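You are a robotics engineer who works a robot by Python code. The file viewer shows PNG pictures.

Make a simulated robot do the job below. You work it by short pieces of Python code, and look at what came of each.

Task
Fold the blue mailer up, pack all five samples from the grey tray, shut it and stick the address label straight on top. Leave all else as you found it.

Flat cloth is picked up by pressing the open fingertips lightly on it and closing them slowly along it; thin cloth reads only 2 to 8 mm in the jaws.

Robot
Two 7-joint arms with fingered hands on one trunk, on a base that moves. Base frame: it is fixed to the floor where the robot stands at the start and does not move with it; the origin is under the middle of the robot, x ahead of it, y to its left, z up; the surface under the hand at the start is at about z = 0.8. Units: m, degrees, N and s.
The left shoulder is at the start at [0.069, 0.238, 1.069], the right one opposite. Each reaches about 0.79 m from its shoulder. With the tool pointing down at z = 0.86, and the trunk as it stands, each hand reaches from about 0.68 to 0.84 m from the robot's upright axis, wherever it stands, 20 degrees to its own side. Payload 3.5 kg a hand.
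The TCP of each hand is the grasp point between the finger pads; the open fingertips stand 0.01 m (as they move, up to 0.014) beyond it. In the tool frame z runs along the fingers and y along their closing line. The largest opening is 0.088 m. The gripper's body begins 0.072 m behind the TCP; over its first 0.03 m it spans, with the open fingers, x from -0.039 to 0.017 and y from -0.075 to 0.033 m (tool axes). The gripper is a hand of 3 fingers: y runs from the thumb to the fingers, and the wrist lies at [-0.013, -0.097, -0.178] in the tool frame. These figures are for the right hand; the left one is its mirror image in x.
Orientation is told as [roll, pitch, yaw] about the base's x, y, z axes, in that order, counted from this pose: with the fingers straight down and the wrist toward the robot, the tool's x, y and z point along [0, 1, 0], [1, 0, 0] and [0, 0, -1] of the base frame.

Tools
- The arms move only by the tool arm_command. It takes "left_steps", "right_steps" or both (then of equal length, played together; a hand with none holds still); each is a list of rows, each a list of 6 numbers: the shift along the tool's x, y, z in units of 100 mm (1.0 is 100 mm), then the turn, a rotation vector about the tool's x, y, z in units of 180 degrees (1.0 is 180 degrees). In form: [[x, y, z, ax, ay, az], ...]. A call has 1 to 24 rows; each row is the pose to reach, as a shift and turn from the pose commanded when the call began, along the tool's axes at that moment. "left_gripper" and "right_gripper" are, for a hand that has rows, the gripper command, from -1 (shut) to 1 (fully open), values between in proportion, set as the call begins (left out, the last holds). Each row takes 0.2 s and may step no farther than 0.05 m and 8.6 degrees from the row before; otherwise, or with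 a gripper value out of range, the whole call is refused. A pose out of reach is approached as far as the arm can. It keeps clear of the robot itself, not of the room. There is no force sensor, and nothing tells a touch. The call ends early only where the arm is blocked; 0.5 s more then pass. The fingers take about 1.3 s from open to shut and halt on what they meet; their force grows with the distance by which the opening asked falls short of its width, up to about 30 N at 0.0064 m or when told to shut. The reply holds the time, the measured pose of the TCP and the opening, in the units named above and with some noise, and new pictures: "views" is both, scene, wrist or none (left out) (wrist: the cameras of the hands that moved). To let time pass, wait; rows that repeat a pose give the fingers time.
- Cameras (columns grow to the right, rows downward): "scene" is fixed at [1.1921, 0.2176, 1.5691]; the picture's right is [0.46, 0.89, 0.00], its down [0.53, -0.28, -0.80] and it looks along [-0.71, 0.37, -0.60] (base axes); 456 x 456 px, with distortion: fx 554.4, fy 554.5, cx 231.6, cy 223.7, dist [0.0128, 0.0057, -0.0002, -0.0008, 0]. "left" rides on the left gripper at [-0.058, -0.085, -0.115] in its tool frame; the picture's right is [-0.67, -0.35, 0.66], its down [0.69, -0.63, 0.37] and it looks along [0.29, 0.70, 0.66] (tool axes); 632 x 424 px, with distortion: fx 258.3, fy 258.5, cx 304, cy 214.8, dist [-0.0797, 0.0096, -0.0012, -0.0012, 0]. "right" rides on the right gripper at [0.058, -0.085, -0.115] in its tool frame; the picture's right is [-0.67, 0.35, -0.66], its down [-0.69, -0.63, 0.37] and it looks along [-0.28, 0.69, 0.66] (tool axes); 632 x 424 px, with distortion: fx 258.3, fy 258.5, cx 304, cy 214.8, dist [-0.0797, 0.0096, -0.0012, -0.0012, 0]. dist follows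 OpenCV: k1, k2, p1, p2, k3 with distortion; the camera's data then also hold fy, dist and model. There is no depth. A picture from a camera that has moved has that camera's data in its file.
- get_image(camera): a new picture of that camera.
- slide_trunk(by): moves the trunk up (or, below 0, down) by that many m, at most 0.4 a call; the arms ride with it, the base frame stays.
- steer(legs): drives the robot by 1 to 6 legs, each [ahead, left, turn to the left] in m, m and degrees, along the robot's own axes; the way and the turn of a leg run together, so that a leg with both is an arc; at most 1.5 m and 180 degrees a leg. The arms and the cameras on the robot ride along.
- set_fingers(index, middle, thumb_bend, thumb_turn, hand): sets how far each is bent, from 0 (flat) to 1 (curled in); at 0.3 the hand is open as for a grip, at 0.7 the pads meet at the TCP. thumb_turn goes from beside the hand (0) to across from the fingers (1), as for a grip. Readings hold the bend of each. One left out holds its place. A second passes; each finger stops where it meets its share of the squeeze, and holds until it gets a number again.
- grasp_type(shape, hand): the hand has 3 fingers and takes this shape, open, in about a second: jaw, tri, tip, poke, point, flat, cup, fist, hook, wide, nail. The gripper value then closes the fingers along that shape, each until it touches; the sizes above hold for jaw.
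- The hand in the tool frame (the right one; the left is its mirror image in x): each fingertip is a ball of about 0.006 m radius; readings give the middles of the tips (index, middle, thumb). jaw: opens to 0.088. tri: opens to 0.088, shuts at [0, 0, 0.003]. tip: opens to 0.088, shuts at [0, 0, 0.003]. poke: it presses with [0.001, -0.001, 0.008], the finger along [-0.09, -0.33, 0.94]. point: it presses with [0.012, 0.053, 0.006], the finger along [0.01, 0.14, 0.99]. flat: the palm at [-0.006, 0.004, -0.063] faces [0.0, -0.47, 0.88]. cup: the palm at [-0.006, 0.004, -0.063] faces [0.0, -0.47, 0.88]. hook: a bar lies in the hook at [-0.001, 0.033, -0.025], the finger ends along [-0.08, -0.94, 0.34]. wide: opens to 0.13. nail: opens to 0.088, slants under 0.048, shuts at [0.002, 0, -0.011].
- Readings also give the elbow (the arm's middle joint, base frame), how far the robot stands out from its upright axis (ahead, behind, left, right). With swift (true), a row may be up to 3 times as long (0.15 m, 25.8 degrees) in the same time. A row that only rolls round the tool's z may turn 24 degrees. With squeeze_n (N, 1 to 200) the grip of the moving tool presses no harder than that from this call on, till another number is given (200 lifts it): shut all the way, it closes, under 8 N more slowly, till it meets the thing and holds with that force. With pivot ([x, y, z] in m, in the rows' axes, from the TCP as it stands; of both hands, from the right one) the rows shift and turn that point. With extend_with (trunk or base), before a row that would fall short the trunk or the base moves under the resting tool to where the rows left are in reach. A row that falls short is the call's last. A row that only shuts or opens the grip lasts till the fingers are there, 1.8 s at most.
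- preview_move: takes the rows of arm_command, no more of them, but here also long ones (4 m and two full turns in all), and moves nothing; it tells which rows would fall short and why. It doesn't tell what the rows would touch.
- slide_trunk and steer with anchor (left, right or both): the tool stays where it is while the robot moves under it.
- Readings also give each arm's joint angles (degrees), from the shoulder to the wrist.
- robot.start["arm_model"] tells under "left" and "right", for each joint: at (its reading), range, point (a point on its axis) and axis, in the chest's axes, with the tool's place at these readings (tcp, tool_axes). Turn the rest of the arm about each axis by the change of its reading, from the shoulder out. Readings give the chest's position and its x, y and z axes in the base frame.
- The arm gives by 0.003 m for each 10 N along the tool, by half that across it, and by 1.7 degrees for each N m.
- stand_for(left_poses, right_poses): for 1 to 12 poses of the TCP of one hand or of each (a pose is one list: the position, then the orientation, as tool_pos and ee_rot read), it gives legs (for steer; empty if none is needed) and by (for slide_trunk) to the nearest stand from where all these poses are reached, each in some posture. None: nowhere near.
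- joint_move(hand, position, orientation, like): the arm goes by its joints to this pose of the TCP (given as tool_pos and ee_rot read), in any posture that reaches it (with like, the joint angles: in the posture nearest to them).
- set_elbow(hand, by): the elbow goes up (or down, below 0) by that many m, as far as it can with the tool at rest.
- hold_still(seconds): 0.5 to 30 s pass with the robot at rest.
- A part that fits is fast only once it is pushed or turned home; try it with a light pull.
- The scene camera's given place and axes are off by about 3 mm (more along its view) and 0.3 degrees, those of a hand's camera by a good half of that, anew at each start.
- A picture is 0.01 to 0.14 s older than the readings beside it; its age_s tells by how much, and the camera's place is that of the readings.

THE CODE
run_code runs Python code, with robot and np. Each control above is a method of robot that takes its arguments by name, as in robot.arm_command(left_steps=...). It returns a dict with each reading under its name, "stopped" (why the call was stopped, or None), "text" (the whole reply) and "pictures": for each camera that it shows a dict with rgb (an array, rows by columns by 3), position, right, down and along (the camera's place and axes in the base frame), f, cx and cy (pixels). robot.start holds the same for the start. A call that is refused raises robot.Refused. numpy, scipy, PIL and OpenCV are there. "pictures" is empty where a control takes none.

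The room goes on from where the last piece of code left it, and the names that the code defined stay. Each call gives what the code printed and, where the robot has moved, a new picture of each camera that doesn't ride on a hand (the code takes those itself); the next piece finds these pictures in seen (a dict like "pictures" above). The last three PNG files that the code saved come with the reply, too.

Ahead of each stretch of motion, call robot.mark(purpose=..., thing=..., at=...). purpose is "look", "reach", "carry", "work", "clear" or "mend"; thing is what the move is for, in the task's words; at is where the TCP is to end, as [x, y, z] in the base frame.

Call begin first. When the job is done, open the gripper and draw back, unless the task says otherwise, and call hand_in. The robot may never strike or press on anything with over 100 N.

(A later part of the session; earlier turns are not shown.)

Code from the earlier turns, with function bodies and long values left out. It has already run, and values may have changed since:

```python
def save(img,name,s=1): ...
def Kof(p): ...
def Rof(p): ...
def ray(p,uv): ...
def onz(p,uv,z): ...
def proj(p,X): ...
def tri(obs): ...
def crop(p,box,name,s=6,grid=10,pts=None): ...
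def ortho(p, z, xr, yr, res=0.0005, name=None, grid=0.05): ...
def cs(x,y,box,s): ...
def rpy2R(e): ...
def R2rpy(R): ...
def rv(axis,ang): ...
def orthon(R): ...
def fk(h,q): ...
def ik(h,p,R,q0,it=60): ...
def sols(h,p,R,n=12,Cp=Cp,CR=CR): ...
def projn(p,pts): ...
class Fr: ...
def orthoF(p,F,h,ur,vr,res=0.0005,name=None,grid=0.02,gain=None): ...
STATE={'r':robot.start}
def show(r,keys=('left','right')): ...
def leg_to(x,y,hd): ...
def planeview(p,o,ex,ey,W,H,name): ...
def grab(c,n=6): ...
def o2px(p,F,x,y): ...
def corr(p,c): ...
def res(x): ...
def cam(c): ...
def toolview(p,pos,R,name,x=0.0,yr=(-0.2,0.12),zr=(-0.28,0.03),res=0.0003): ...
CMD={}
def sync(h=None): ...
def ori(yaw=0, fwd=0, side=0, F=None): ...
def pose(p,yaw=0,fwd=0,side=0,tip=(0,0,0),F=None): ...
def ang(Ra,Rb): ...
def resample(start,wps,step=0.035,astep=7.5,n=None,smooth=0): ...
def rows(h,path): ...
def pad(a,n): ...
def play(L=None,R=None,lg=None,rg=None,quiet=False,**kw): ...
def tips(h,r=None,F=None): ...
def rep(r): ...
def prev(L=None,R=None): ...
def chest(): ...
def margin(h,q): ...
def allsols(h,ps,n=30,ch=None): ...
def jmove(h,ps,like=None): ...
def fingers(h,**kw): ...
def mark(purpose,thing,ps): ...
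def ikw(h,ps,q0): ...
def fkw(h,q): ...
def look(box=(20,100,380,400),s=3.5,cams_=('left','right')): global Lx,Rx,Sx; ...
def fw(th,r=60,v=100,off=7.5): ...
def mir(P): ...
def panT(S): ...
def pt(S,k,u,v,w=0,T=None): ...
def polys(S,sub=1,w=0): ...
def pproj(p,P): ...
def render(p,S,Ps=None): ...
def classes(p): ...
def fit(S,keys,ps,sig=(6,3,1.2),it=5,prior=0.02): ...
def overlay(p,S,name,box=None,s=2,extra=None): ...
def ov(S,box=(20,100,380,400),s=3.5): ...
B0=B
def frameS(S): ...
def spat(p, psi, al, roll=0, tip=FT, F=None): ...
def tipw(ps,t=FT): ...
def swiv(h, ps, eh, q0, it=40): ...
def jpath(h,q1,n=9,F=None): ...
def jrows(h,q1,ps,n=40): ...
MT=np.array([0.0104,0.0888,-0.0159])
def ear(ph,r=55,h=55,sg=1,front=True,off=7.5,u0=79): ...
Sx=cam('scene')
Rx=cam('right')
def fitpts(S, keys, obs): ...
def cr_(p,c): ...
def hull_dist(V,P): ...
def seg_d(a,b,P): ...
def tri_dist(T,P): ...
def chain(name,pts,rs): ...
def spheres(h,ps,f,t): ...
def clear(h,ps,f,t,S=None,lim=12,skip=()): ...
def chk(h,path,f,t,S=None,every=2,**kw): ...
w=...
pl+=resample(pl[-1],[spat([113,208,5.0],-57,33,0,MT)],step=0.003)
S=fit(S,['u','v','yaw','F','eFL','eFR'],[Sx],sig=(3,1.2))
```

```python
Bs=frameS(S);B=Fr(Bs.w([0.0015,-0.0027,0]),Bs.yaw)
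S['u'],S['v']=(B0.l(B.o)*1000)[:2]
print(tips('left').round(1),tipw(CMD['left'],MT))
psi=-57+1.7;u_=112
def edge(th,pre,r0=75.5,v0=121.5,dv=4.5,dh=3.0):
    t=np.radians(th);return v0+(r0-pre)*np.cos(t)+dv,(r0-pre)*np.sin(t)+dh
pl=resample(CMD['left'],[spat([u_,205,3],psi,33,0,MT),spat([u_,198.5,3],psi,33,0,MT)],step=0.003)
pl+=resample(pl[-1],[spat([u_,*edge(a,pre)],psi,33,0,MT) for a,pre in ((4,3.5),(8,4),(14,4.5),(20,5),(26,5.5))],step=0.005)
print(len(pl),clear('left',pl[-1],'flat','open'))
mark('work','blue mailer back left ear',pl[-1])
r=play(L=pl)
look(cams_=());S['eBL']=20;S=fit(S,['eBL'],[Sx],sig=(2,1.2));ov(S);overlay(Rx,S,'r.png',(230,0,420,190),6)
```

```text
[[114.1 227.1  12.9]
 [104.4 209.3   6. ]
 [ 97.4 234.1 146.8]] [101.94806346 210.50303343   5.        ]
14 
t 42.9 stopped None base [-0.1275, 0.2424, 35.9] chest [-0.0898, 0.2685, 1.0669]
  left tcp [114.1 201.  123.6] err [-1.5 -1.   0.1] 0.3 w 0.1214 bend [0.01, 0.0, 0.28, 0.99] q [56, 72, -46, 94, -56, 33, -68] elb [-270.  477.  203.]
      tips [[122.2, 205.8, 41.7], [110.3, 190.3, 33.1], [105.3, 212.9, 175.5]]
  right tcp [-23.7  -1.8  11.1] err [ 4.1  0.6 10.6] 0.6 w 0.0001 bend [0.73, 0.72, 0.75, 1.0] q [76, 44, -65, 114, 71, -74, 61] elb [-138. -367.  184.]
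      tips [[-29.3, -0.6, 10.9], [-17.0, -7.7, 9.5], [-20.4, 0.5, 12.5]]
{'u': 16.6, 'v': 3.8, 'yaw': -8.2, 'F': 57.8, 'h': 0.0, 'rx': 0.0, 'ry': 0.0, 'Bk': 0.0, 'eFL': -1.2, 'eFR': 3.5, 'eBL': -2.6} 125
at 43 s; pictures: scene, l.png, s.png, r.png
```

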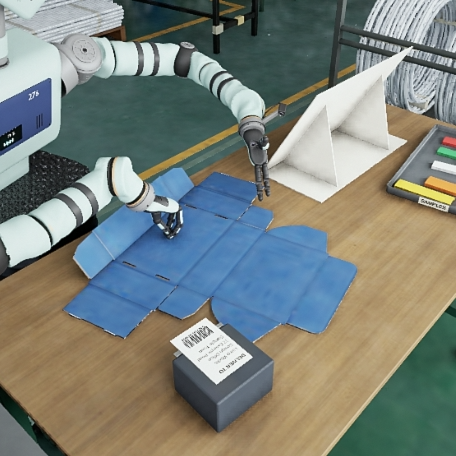

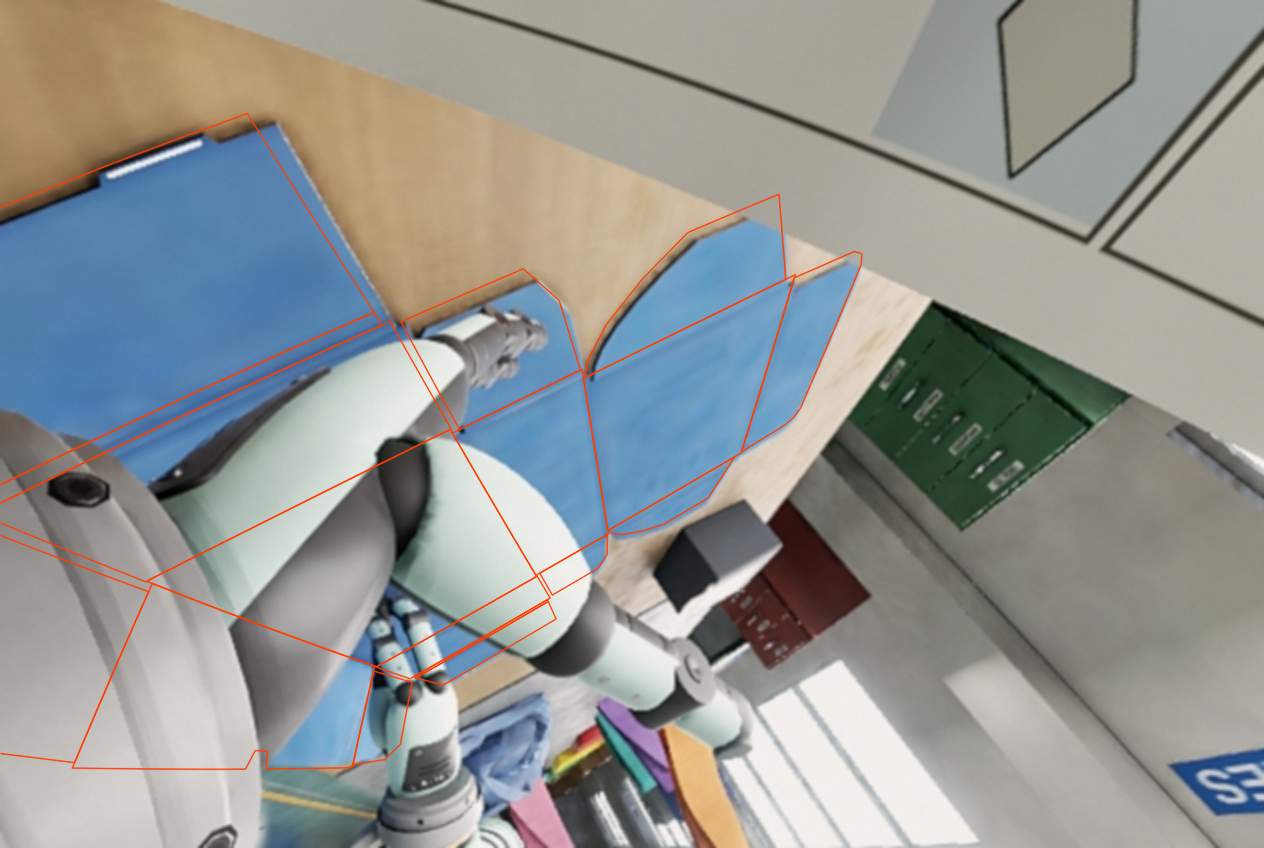

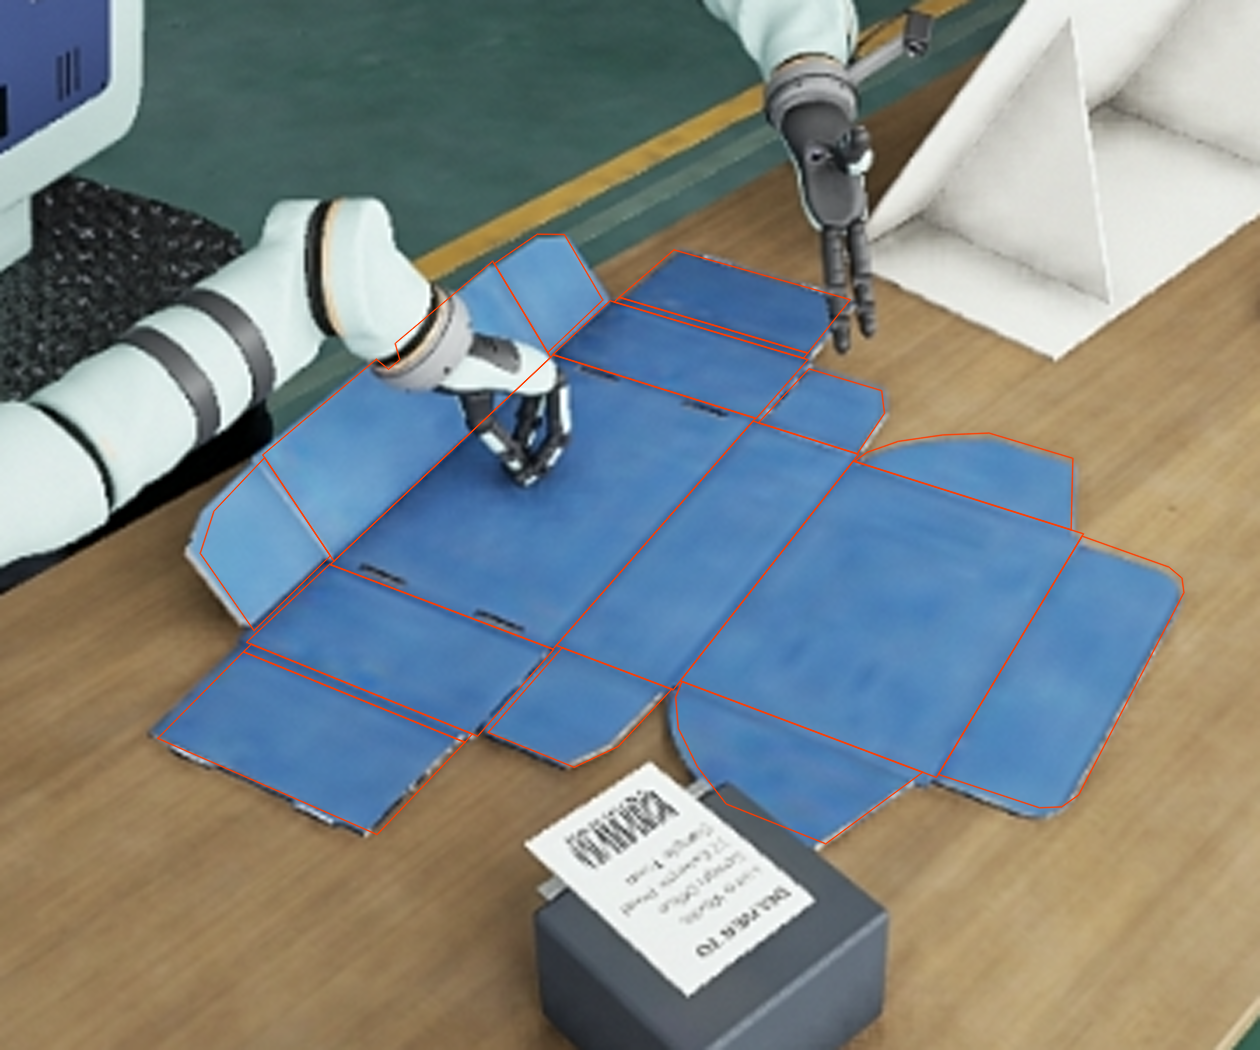

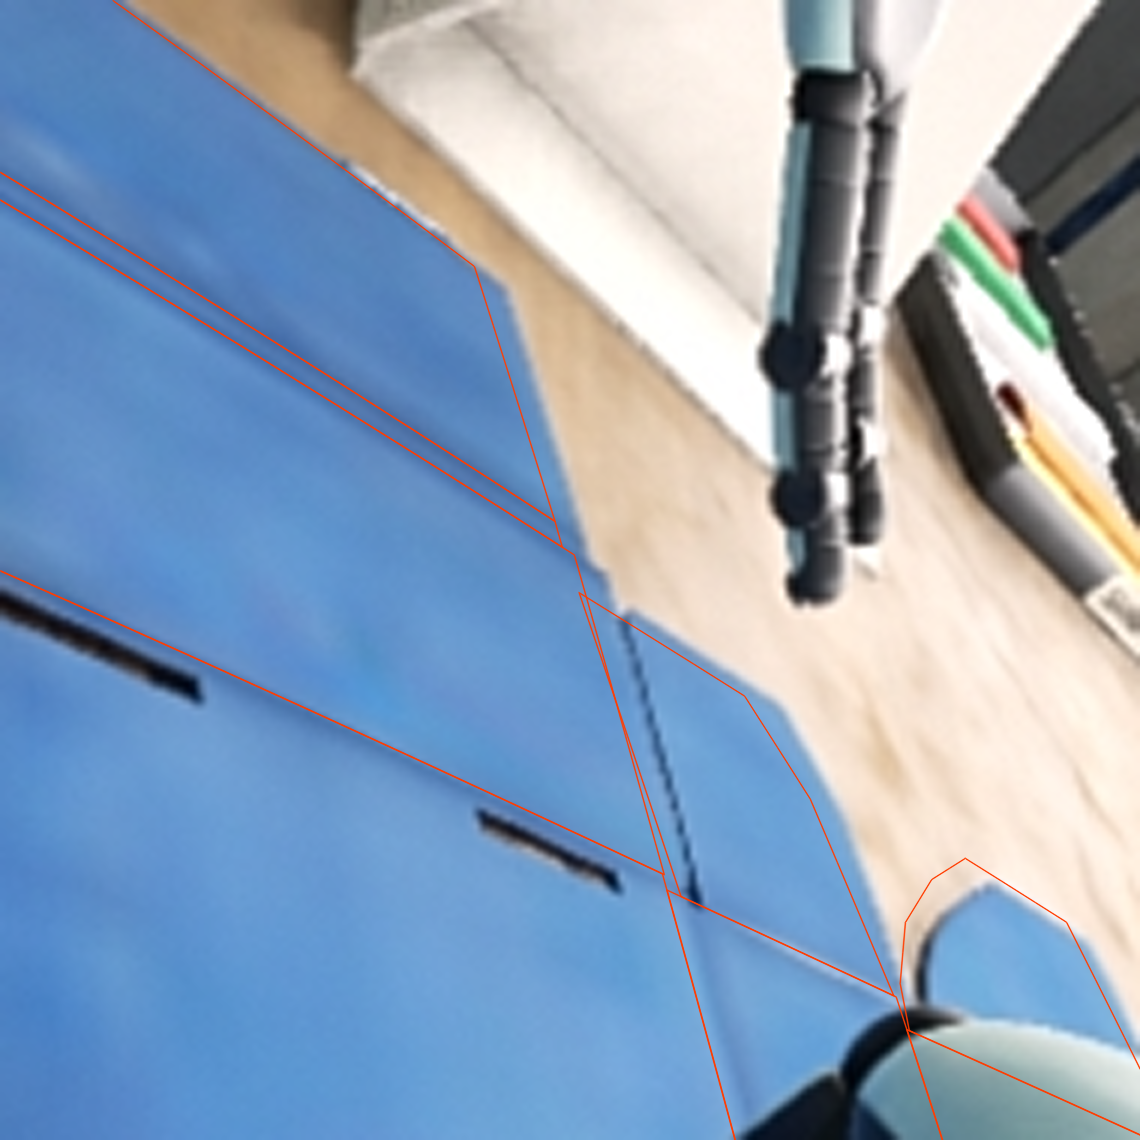

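```python
S['eBL']=0;S=fit(S,['u','v','yaw','F'],[Sx],sig=(2,1.2))
r=STATE['r'];print(r['left_fingertips'])
toolview(Lx,r['left_tool_pos'],rpy2R(r['left_ee_rot']),'a.png',x=0.0007,yr=(-0.08,-0.02),zr=(-0.04,0.03),res=0.00006)
tp=np.array(r['left_tool_pos']);R_=rpy2R(r['left_ee_rot']);c=np.array(r['left_fingertips'][2])
E=[tp+R_@(c+np.array(d)) for d in ([0,0,0],[0,0,.006],[0,-.006,0],[0,.006,0],[-.006,0,0])]
print(pproj(Lx,np.array(E)).round(1))
overlay(Lx,None,'b.png',(335,325,390,390),16,extra=E)
overlay(Rx,None,'c.png',(345,55,395,110),16,extra=B.w(tips('left')/1000))
```

```text
{'u': 14.8, 'v': 4.0, 'yaw': -9.3, 'F': 57.7, 'h': 0.0, 'rx': 0.0, 'ry': 0.0, 'Bk': 0.0, 'eFL': -1.2, 'eFR': 3.5, 'eBL': 0.0} 44
[[-0.0097, 0.0791, -0.0212], [0.0088, 0.089, -0.0178], [0.0007, -0.054, -0.0004]]
[[359.6 359.5]
 [366.2 359.2]
 [366.3 373.2]
 [353.3 346.6]
 [369.9 352.4]]
at 43 s; pictures: a.png, b.png, c.png
```

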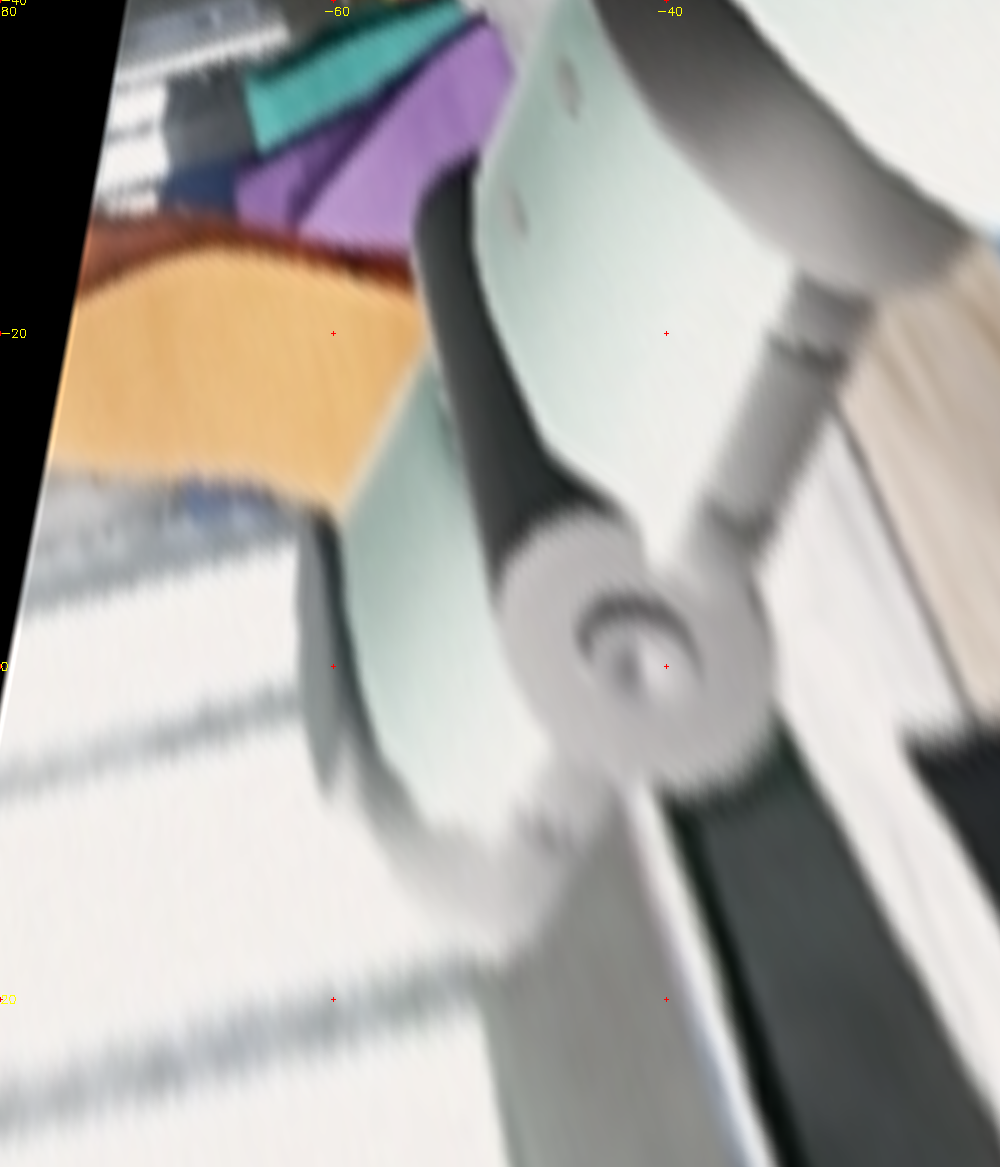

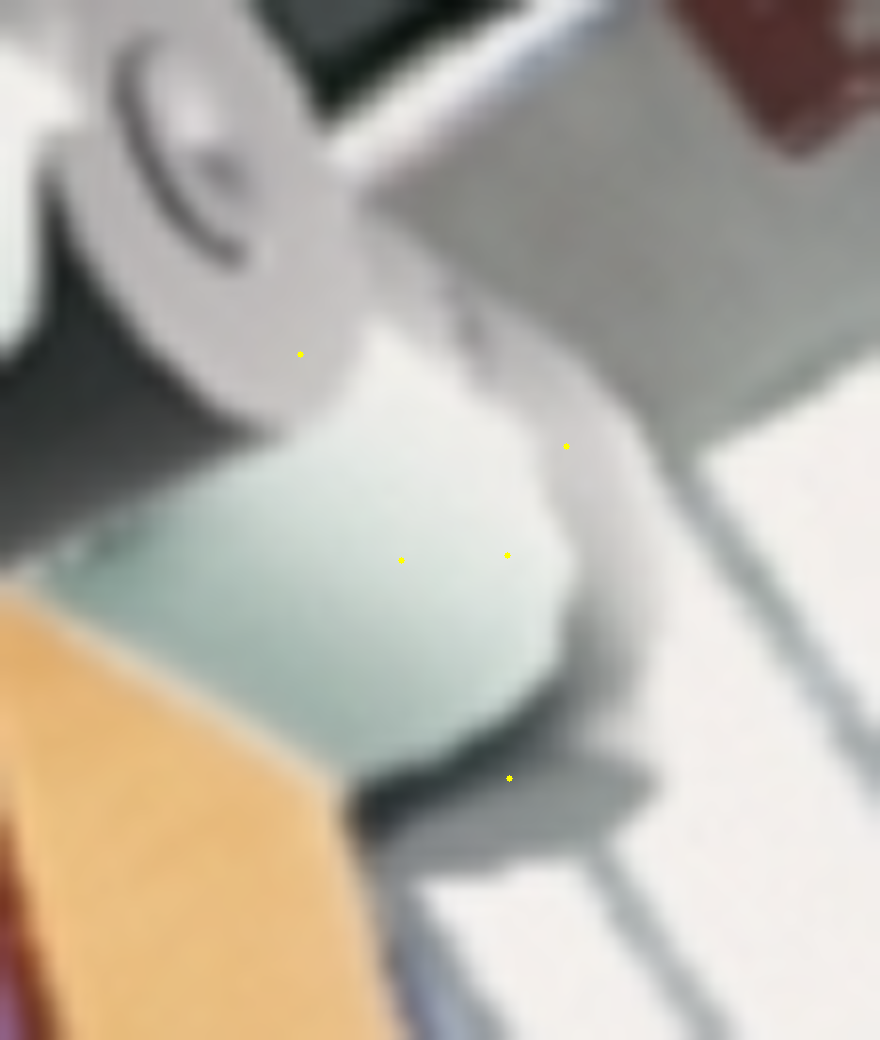

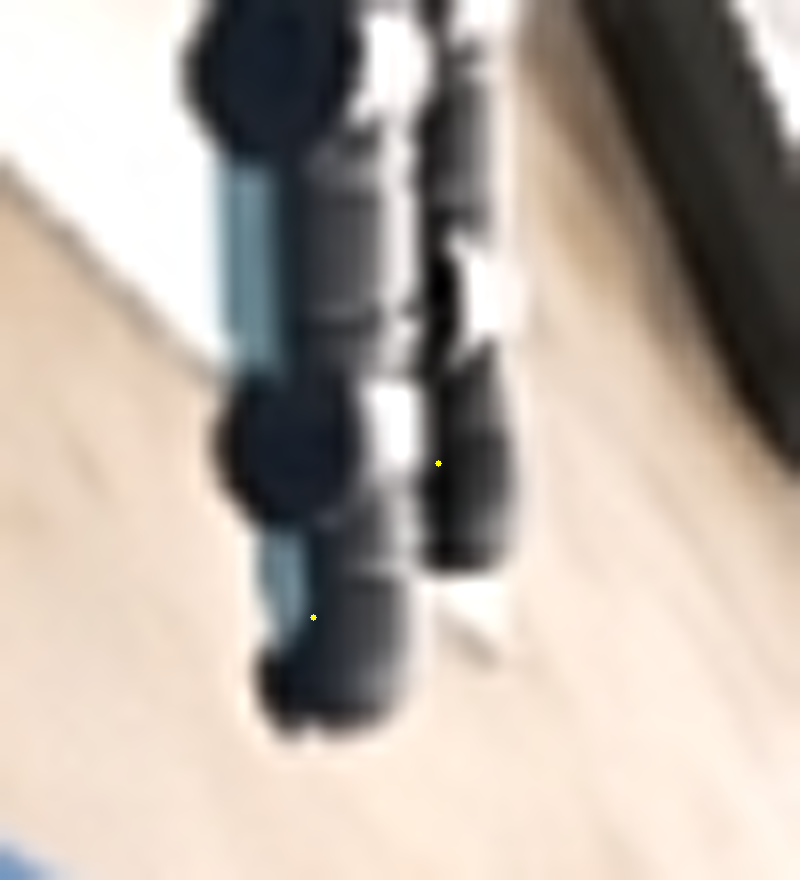

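```python
B=frameS(S)
pr=resample(CMD['right'],[(CMD['right'][0]+[0,0,0.025],CMD['right'][1]),pose([-60,55,58],48),pose([-98,78,64],48)],step=0.025,smooth=1)
pr+=resample(pr[-1],[pose([-146,80,62],48)],step=0.009)
pl=resample(CMD['left'],[spat([95,222,35],-56,28,0,MT),spat([85,228,16],-57,22,10,MT)],step=0.015)
chk('right',pr,'shut','shut',S);chk('left',pl,'flat','open',S);prev(L=pl,R=pr)
```

```text
0 [78, 43, -65, 114, 73, -76, 62]  base:midtip 9,idxtip 9,thtip 9
2 [83, 38, -66, 115, 75, -83, 72]  
4 [87, 33, -67, 116, 76, -89, 83]  
6 [89, 30, -69, 119, 76, -93, 90]  F:midtip 10,idxtip 2,th -2,thtip -3
8 [90, 29, -70, 121, 76, -95, 94]  F:mid 3,midtip -4,idx -2,idxtip -3,th 0,thtip 2
10 [90, 28, -71, 124, 77, -97, 98]  F:mid -5,midtip 2,idx 3,idxtip 11
11 [90, 28, -71, 125, 77, -98, 100]  F:mid -1,midtip 9,idx 11
0 [51, 71, -41, 92, -53, 37, -75]  
2 [44, 70, -33, 91, -48, 43, -88]  stand:palm 15,idx 18
4 [36, 65, -26, 88, -46, 50, -108]  stand:palm 10,idx 13 | table:midtip 10 | iL:mid 11,midtip 10
every row is in reach
left fingertips at the last pose, as now bent (base frame): [[0.228, 0.806, 0.825], [0.227, 0.786, 0.816], [0.178, 0.797, 0.952]]
right fingertips at the last pose, as now bent (base frame): [[0.114, 0.533, 0.872], [0.128, 0.534, 0.871], [0.12, 0.538, 0.874]]
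at 43 s; pictures: scene
```

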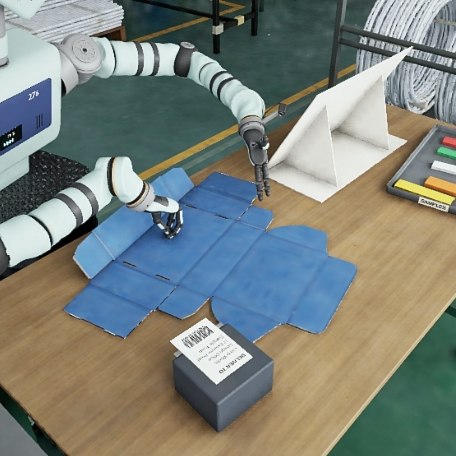

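```python
pr=resample(CMD['right'],[(CMD['right'][0]+[0,0,0.025],CMD['right'][1]),pose([-55,55,50],48),pose([-88,78,55],48)],step=0.025,smooth=1)
pr+=resample(pr[-1],[pose([-141,80,54],48)],step=0.009)
mark('work','blue mailer front wall',pr[-1])
r=play(R=pr)
look(cams_=());S.update(u=-15,yaw=-5,F=50);S=fit(S,['u','v','yaw','F'],[Sx],sig=(6,3,1.2));ov(S)
```

```text
t 46.3 stopped None base [-0.1275, 0.2424, 35.9] chest [-0.0902, 0.2704, 1.0664]
  left tcp [112.8 203.7 122.3] err [-0.5 -0.6 -1.2] 0.3 w 0.1214 bend [0.01, 0.0, 0.28, 0.99] q [56, 72, -46, 94, -56, 33, -68] elb [-276.  470.  206.]
      tips [[120.8, 208.6, 40.4], [109.3, 193.0, 31.8], [103.8, 215.5, 174.2]]
  right tcp [-139.2   79.9   65.8] err [ 1.8 -0.1 11.8] 0.4 w 0.0001 bend [0.73, 0.72, 0.75, 1.0] q [91, 29, -71, 125, 77, -98, 100] elb [ -98. -270.  226.]
      tips [[-144.8, 81.3, 65.6], [-132.6, 73.8, 64.2], [-135.8, 82.1, 67.2]]
{'u': 14.9, 'v': 4.2, 'yaw': -9.3, 'F': 50.1, 'h': 0.0, 'rx': 0.0, 'ry': 0.0, 'Bk': 0.0, 'eFL': -1.2, 'eFR': 3.5, 'eBL': 0.0} 31
at 46 s; pictures: scene, l.png, r.png, s.png
```

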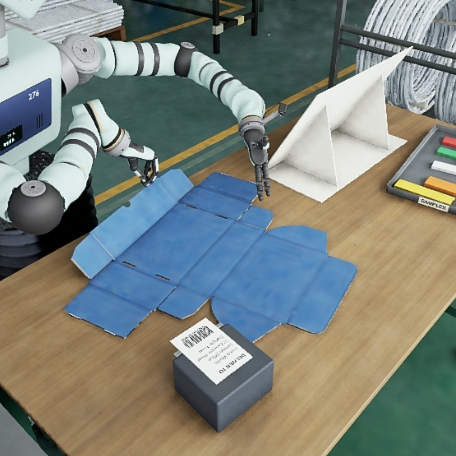

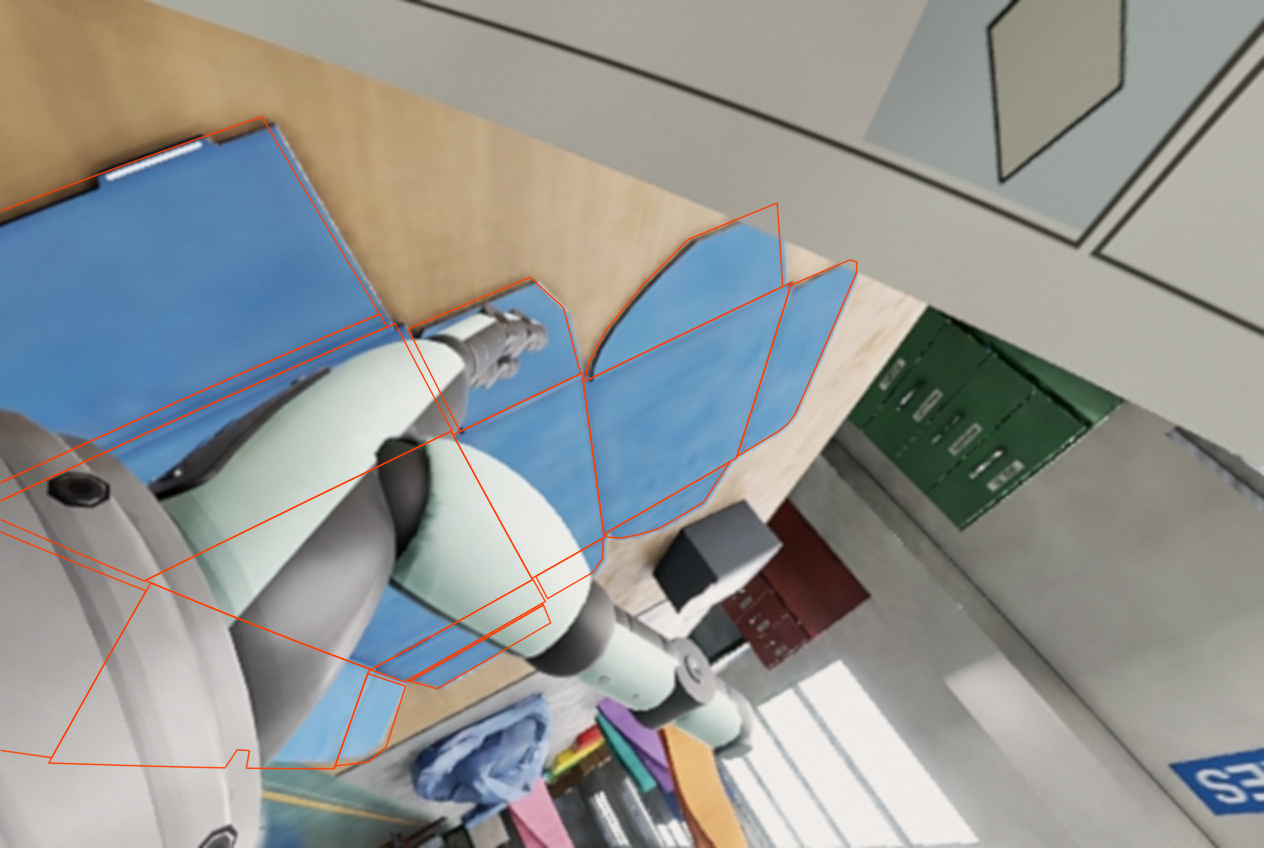

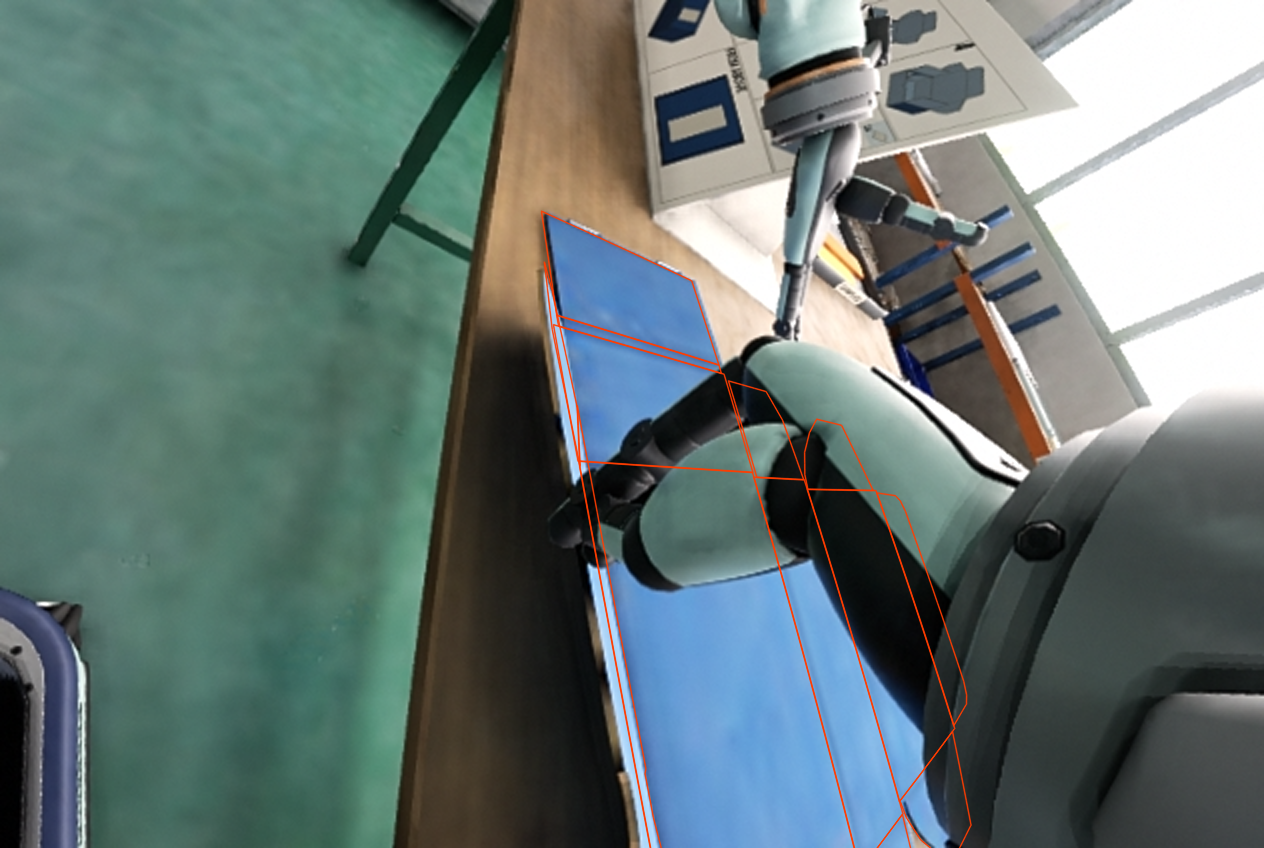

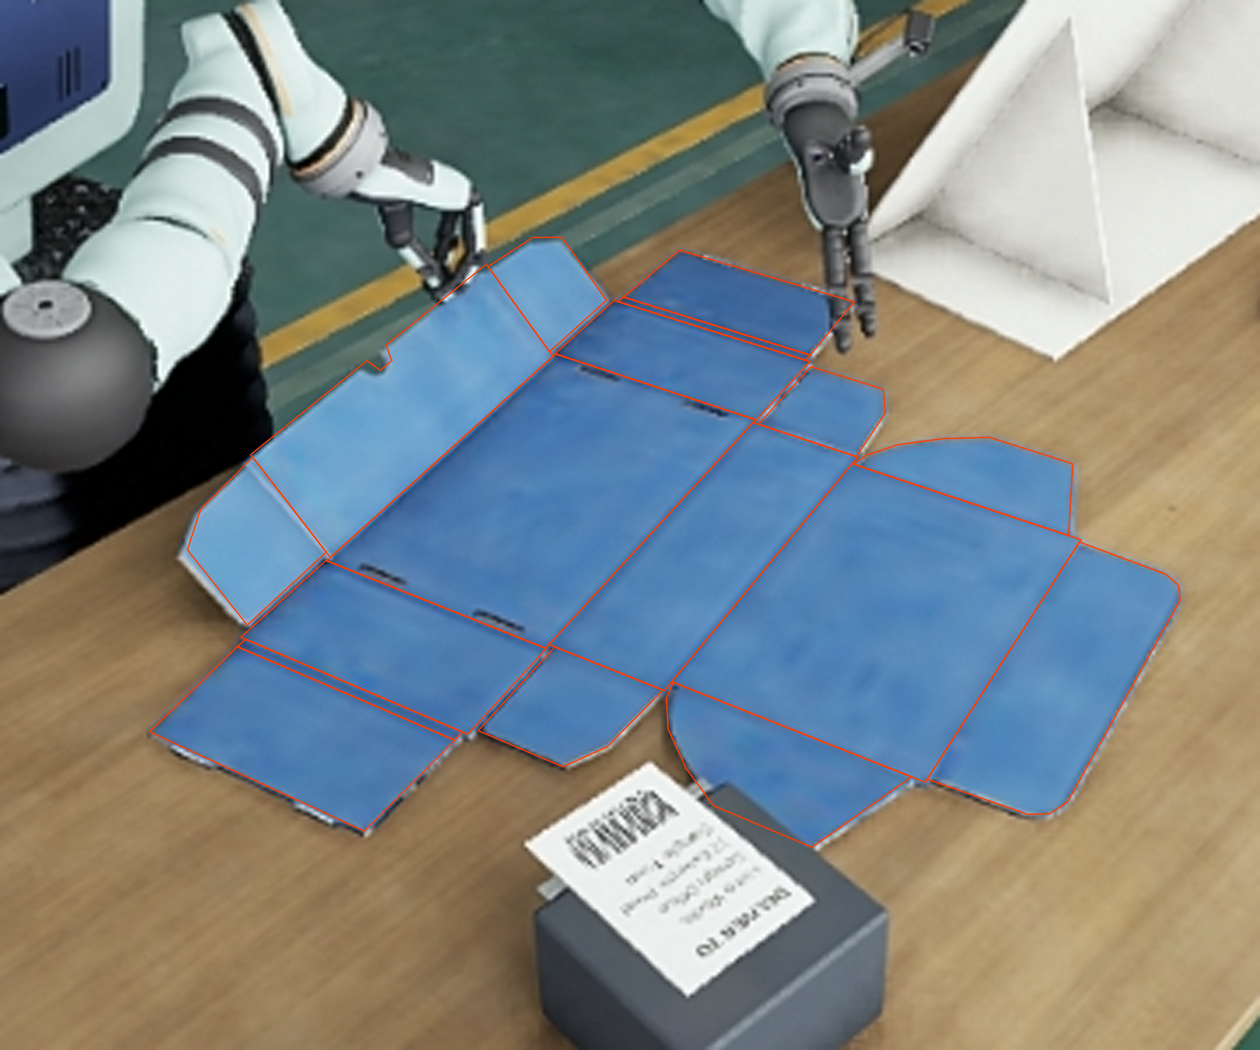

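```python
sync()
pr=resample(CMD['right'],[pose([-135,80,77],48),pose([-104,70,76],48),pose([-103,65,61],48)],step=0.016,smooth=1)
pr+=resample(pr[-1],[pose([-109,65,54],48),pose([-116,65,47],48),pose([-120,65,41],48)],step=0.005)
pl=resample(CMD['left'],[spat([112,214,28],-55,31,0,MT),spat([116,211,8],-54,28,0,MT)],step=0.01,smooth=1)
chk('left',pl,'flat','open',S);prev(L=pl,R=pr)
mark('work','blue mailer front wall',pr[-1])
r=play(L=pl,R=pr)
look(cams_=());S.update(F=38,ry=-6,h=8,Bk=-6);S=fit(S,['u','v','yaw','F','ry','h','Bk'],[Sx],sig=(4,2,1.2));ov(S)
```

```text
0 [54, 71, -44, 92, -55, 36, -72]  
2 [50, 69, -40, 89, -52, 39, -79]  stand:palm 16,th 16
4 [47, 66, -37, 87, -50, 39, -85]  stand:palm 10,th 11 | table:mid 6,midtip 2,idxtip 9 | eBL:midtip 8
every row is in reach
left fingertips at the last pose, as now bent (base frame): [[0.262, 0.811, 0.816], [0.262, 0.79, 0.809], [0.232, 0.81, 0.949]]
right fingertips at the last pose, as now bent (base frame): [[0.142, 0.534, 0.839], [0.156, 0.535, 0.838], [0.149, 0.539, 0.841]]
t 48.6 stopped None base [-0.1275, 0.2424, 35.9] chest [-0.0902, 0.2702, 1.0664]
  left tcp [114.4 231.5  98.6] err [-0.3  1.1  1.9] 0.3 w 0.1214 bend [0.01, 0.0, 0.28, 0.99] q [46, 66, -37, 88, -50, 38, -84] elb [-292.  466.  164.]
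      tips [[127.3, 231.0, 17.1], [116.2, 214.8, 9.0], [102.3, 246.7, 149.0]]
  right tcp [-118.5   65.6   40.2] err [ 1.5  0.6 -0.8] 0.5 w 0.0001 bend [0.73, 0.72, 0.75, 1.0] q [86, 32, -71, 124, 72, -93, 93] elb [-103. -294.  202.]
      tips [[-124.1, 67.0, 40.0], [-112.0, 59.6, 38.6], [-115.9, 67.8, 40.4]]
{'u': 12.0, 'v': 8.5, 'yaw': -9.1, 'F': 38.3, 'h': -5.3, 'rx': 0.0, 'ry': -0.8, 'Bk': -1.0, 'eFL': -1.2, 'eFR': 3.5, 'eBL': 0.0} 23
at 49 s; pictures: scene, l.png, r.png, s.png
```

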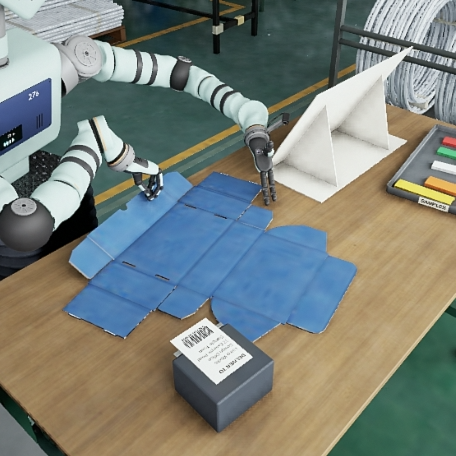

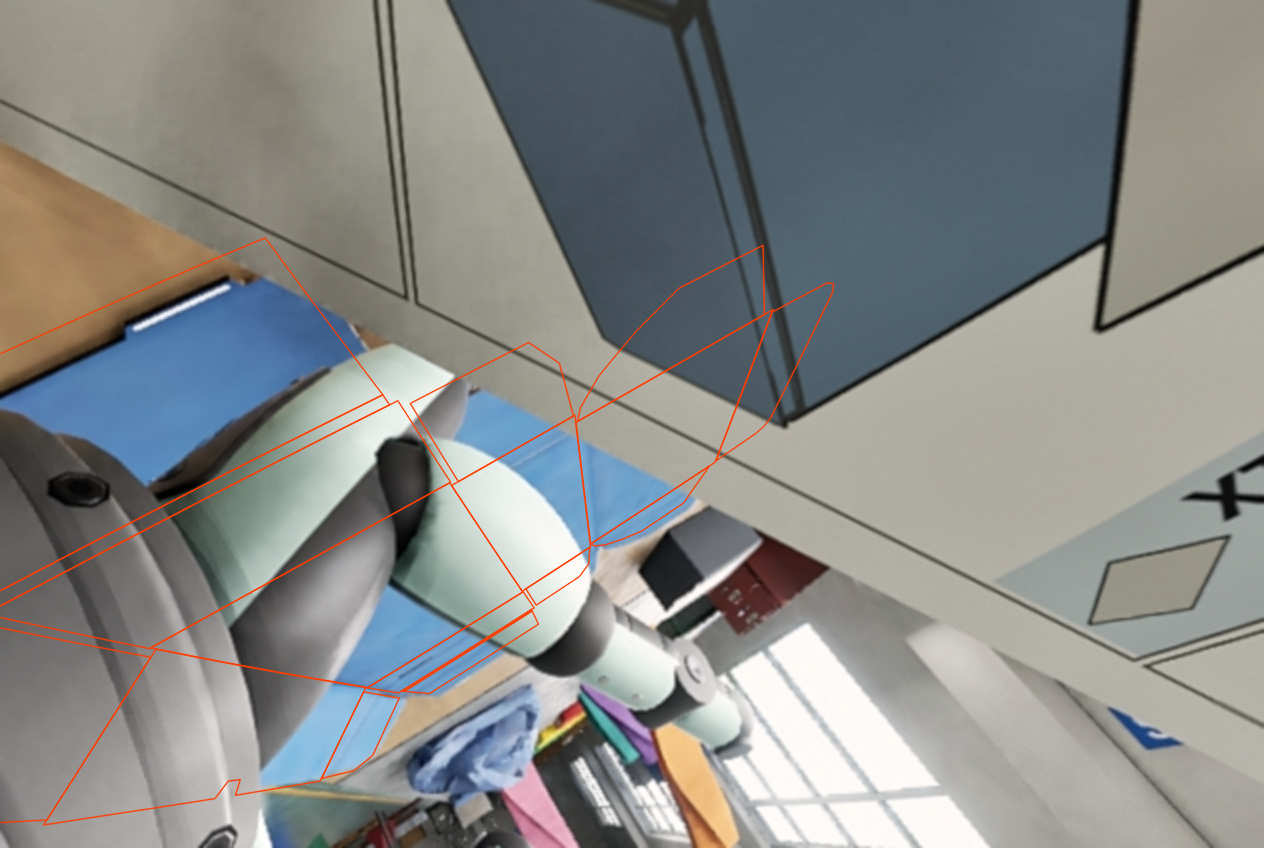

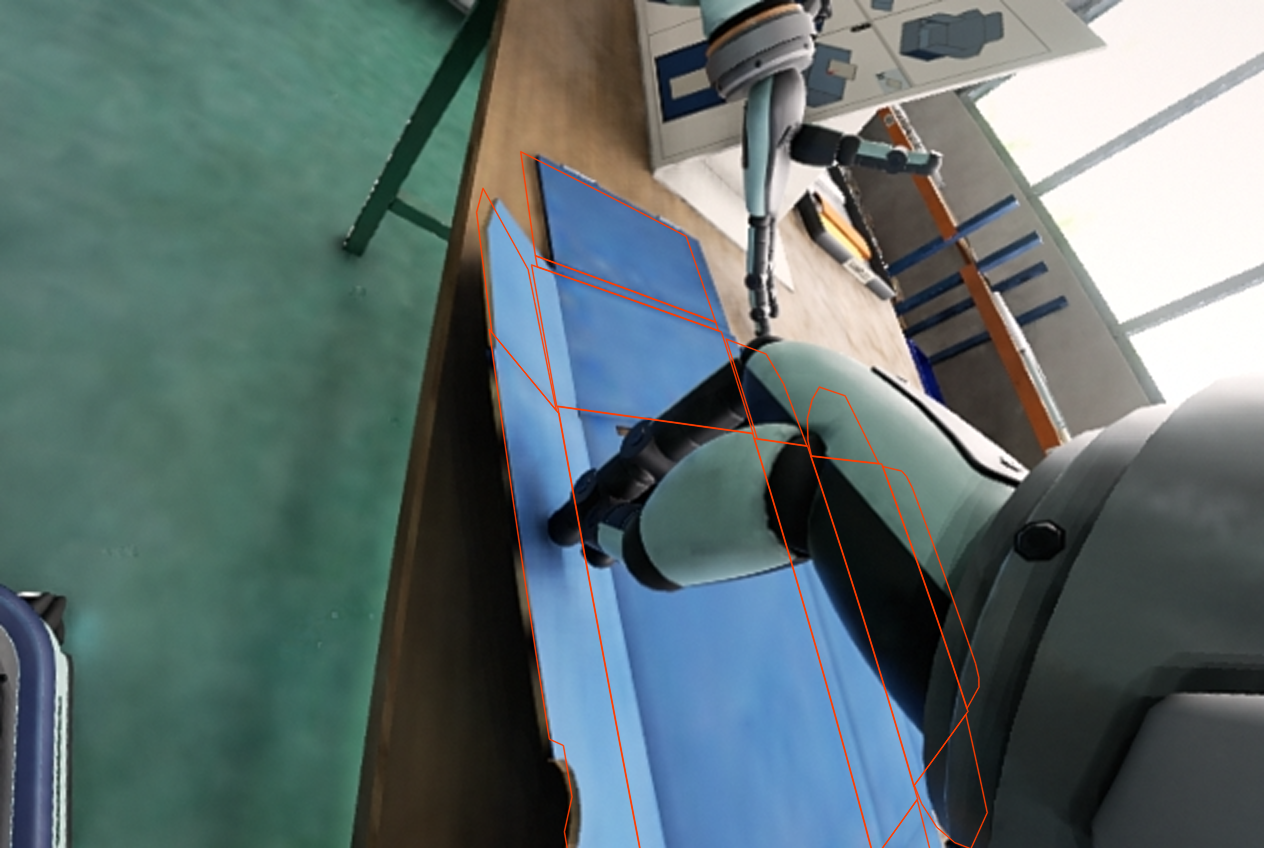

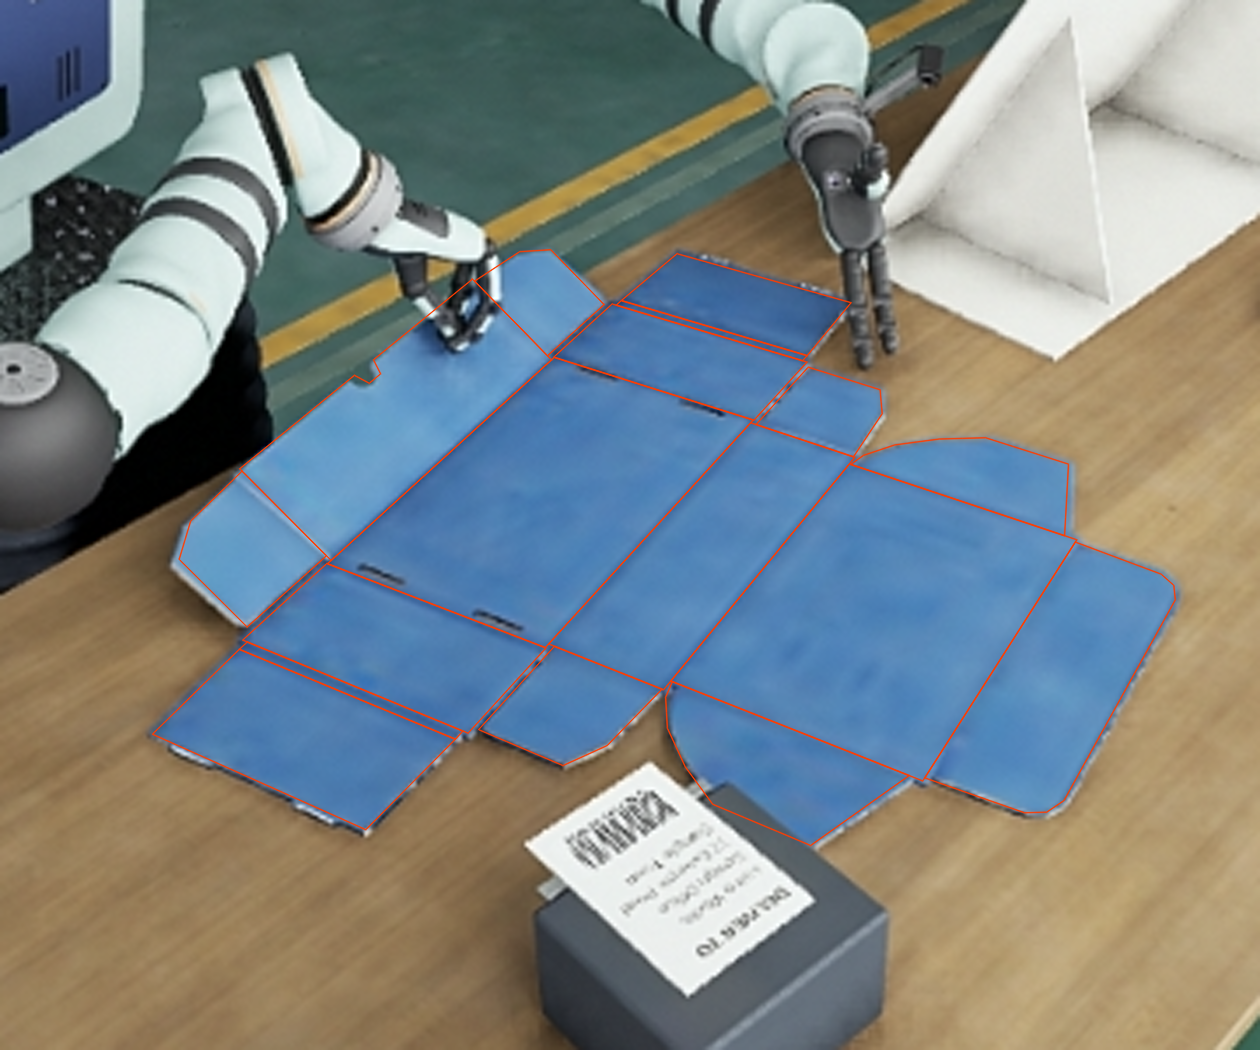

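```python
S.update(u=14.8,v=4.0,yaw=-9.3,h=0,ry=0,Bk=0,F=35)
pr=resample(CMD['right'],[pose([-126,65,29],48)],step=0.004)
mark('work','blue mailer front wall',pr[-1])
r=play(R=pr)
def fit_tilt(S,keys,ps,**kw):
    return fit(S,keys,ps,**kw)
_panT=panT
def panT(S):
    if 'tilt' in S:
        t=np.radians(S['tilt']);S=dict(S);S['ry']=-S['tilt'];S['h']=79*np.sin(t)
    return _panT(S)
look(cams_=());S.update(F=30,tilt=4);S=fit(S,['u','v','yaw','F','tilt','Bk'],[Sx],sig=(4,2,1.2));ov(S)
```

```text
t 49.7 stopped None base [-0.1275, 0.2424, 35.9] chest [-0.0901, 0.2703, 1.0664]
  left tcp [114.6 231.5  98.5] err [-0.1  1.   1.8] 0.3 w 0.1214 bend [0.01, 0.0, 0.28, 0.99] q [46, 66, -37, 88, -50, 38, -84] elb [-290.  465.  165.]
      tips [[127.5, 230.9, 17.0], [116.4, 214.7, 8.9], [102.5, 246.6, 148.9]]
  right tcp [-125.5   65.3   28.3] err [ 0.5  0.3 -0.7] 0.4 w 0.0001 bend [0.73, 0.72, 0.75, 1.0] q [84, 31, -72, 124, 70, -93, 94] elb [-104. -295.  191.]
      tips [[-131.1, 66.8, 28.1], [-119.0, 59.3, 26.7], [-122.9, 67.6, 28.5]]
{'u': 12.9, 'v': 6.0, 'yaw': -9.0, 'F': 14.9, 'h': 0.0, 'rx': 0.0, 'ry': 0.0, 'Bk': 0.4, 'eFL': -1.2, 'eFR': 3.5, 'eBL': 0.0, 'tilt': -0.6} 35
at 50 s; pictures: scene, l.png, r.png, s.png
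```

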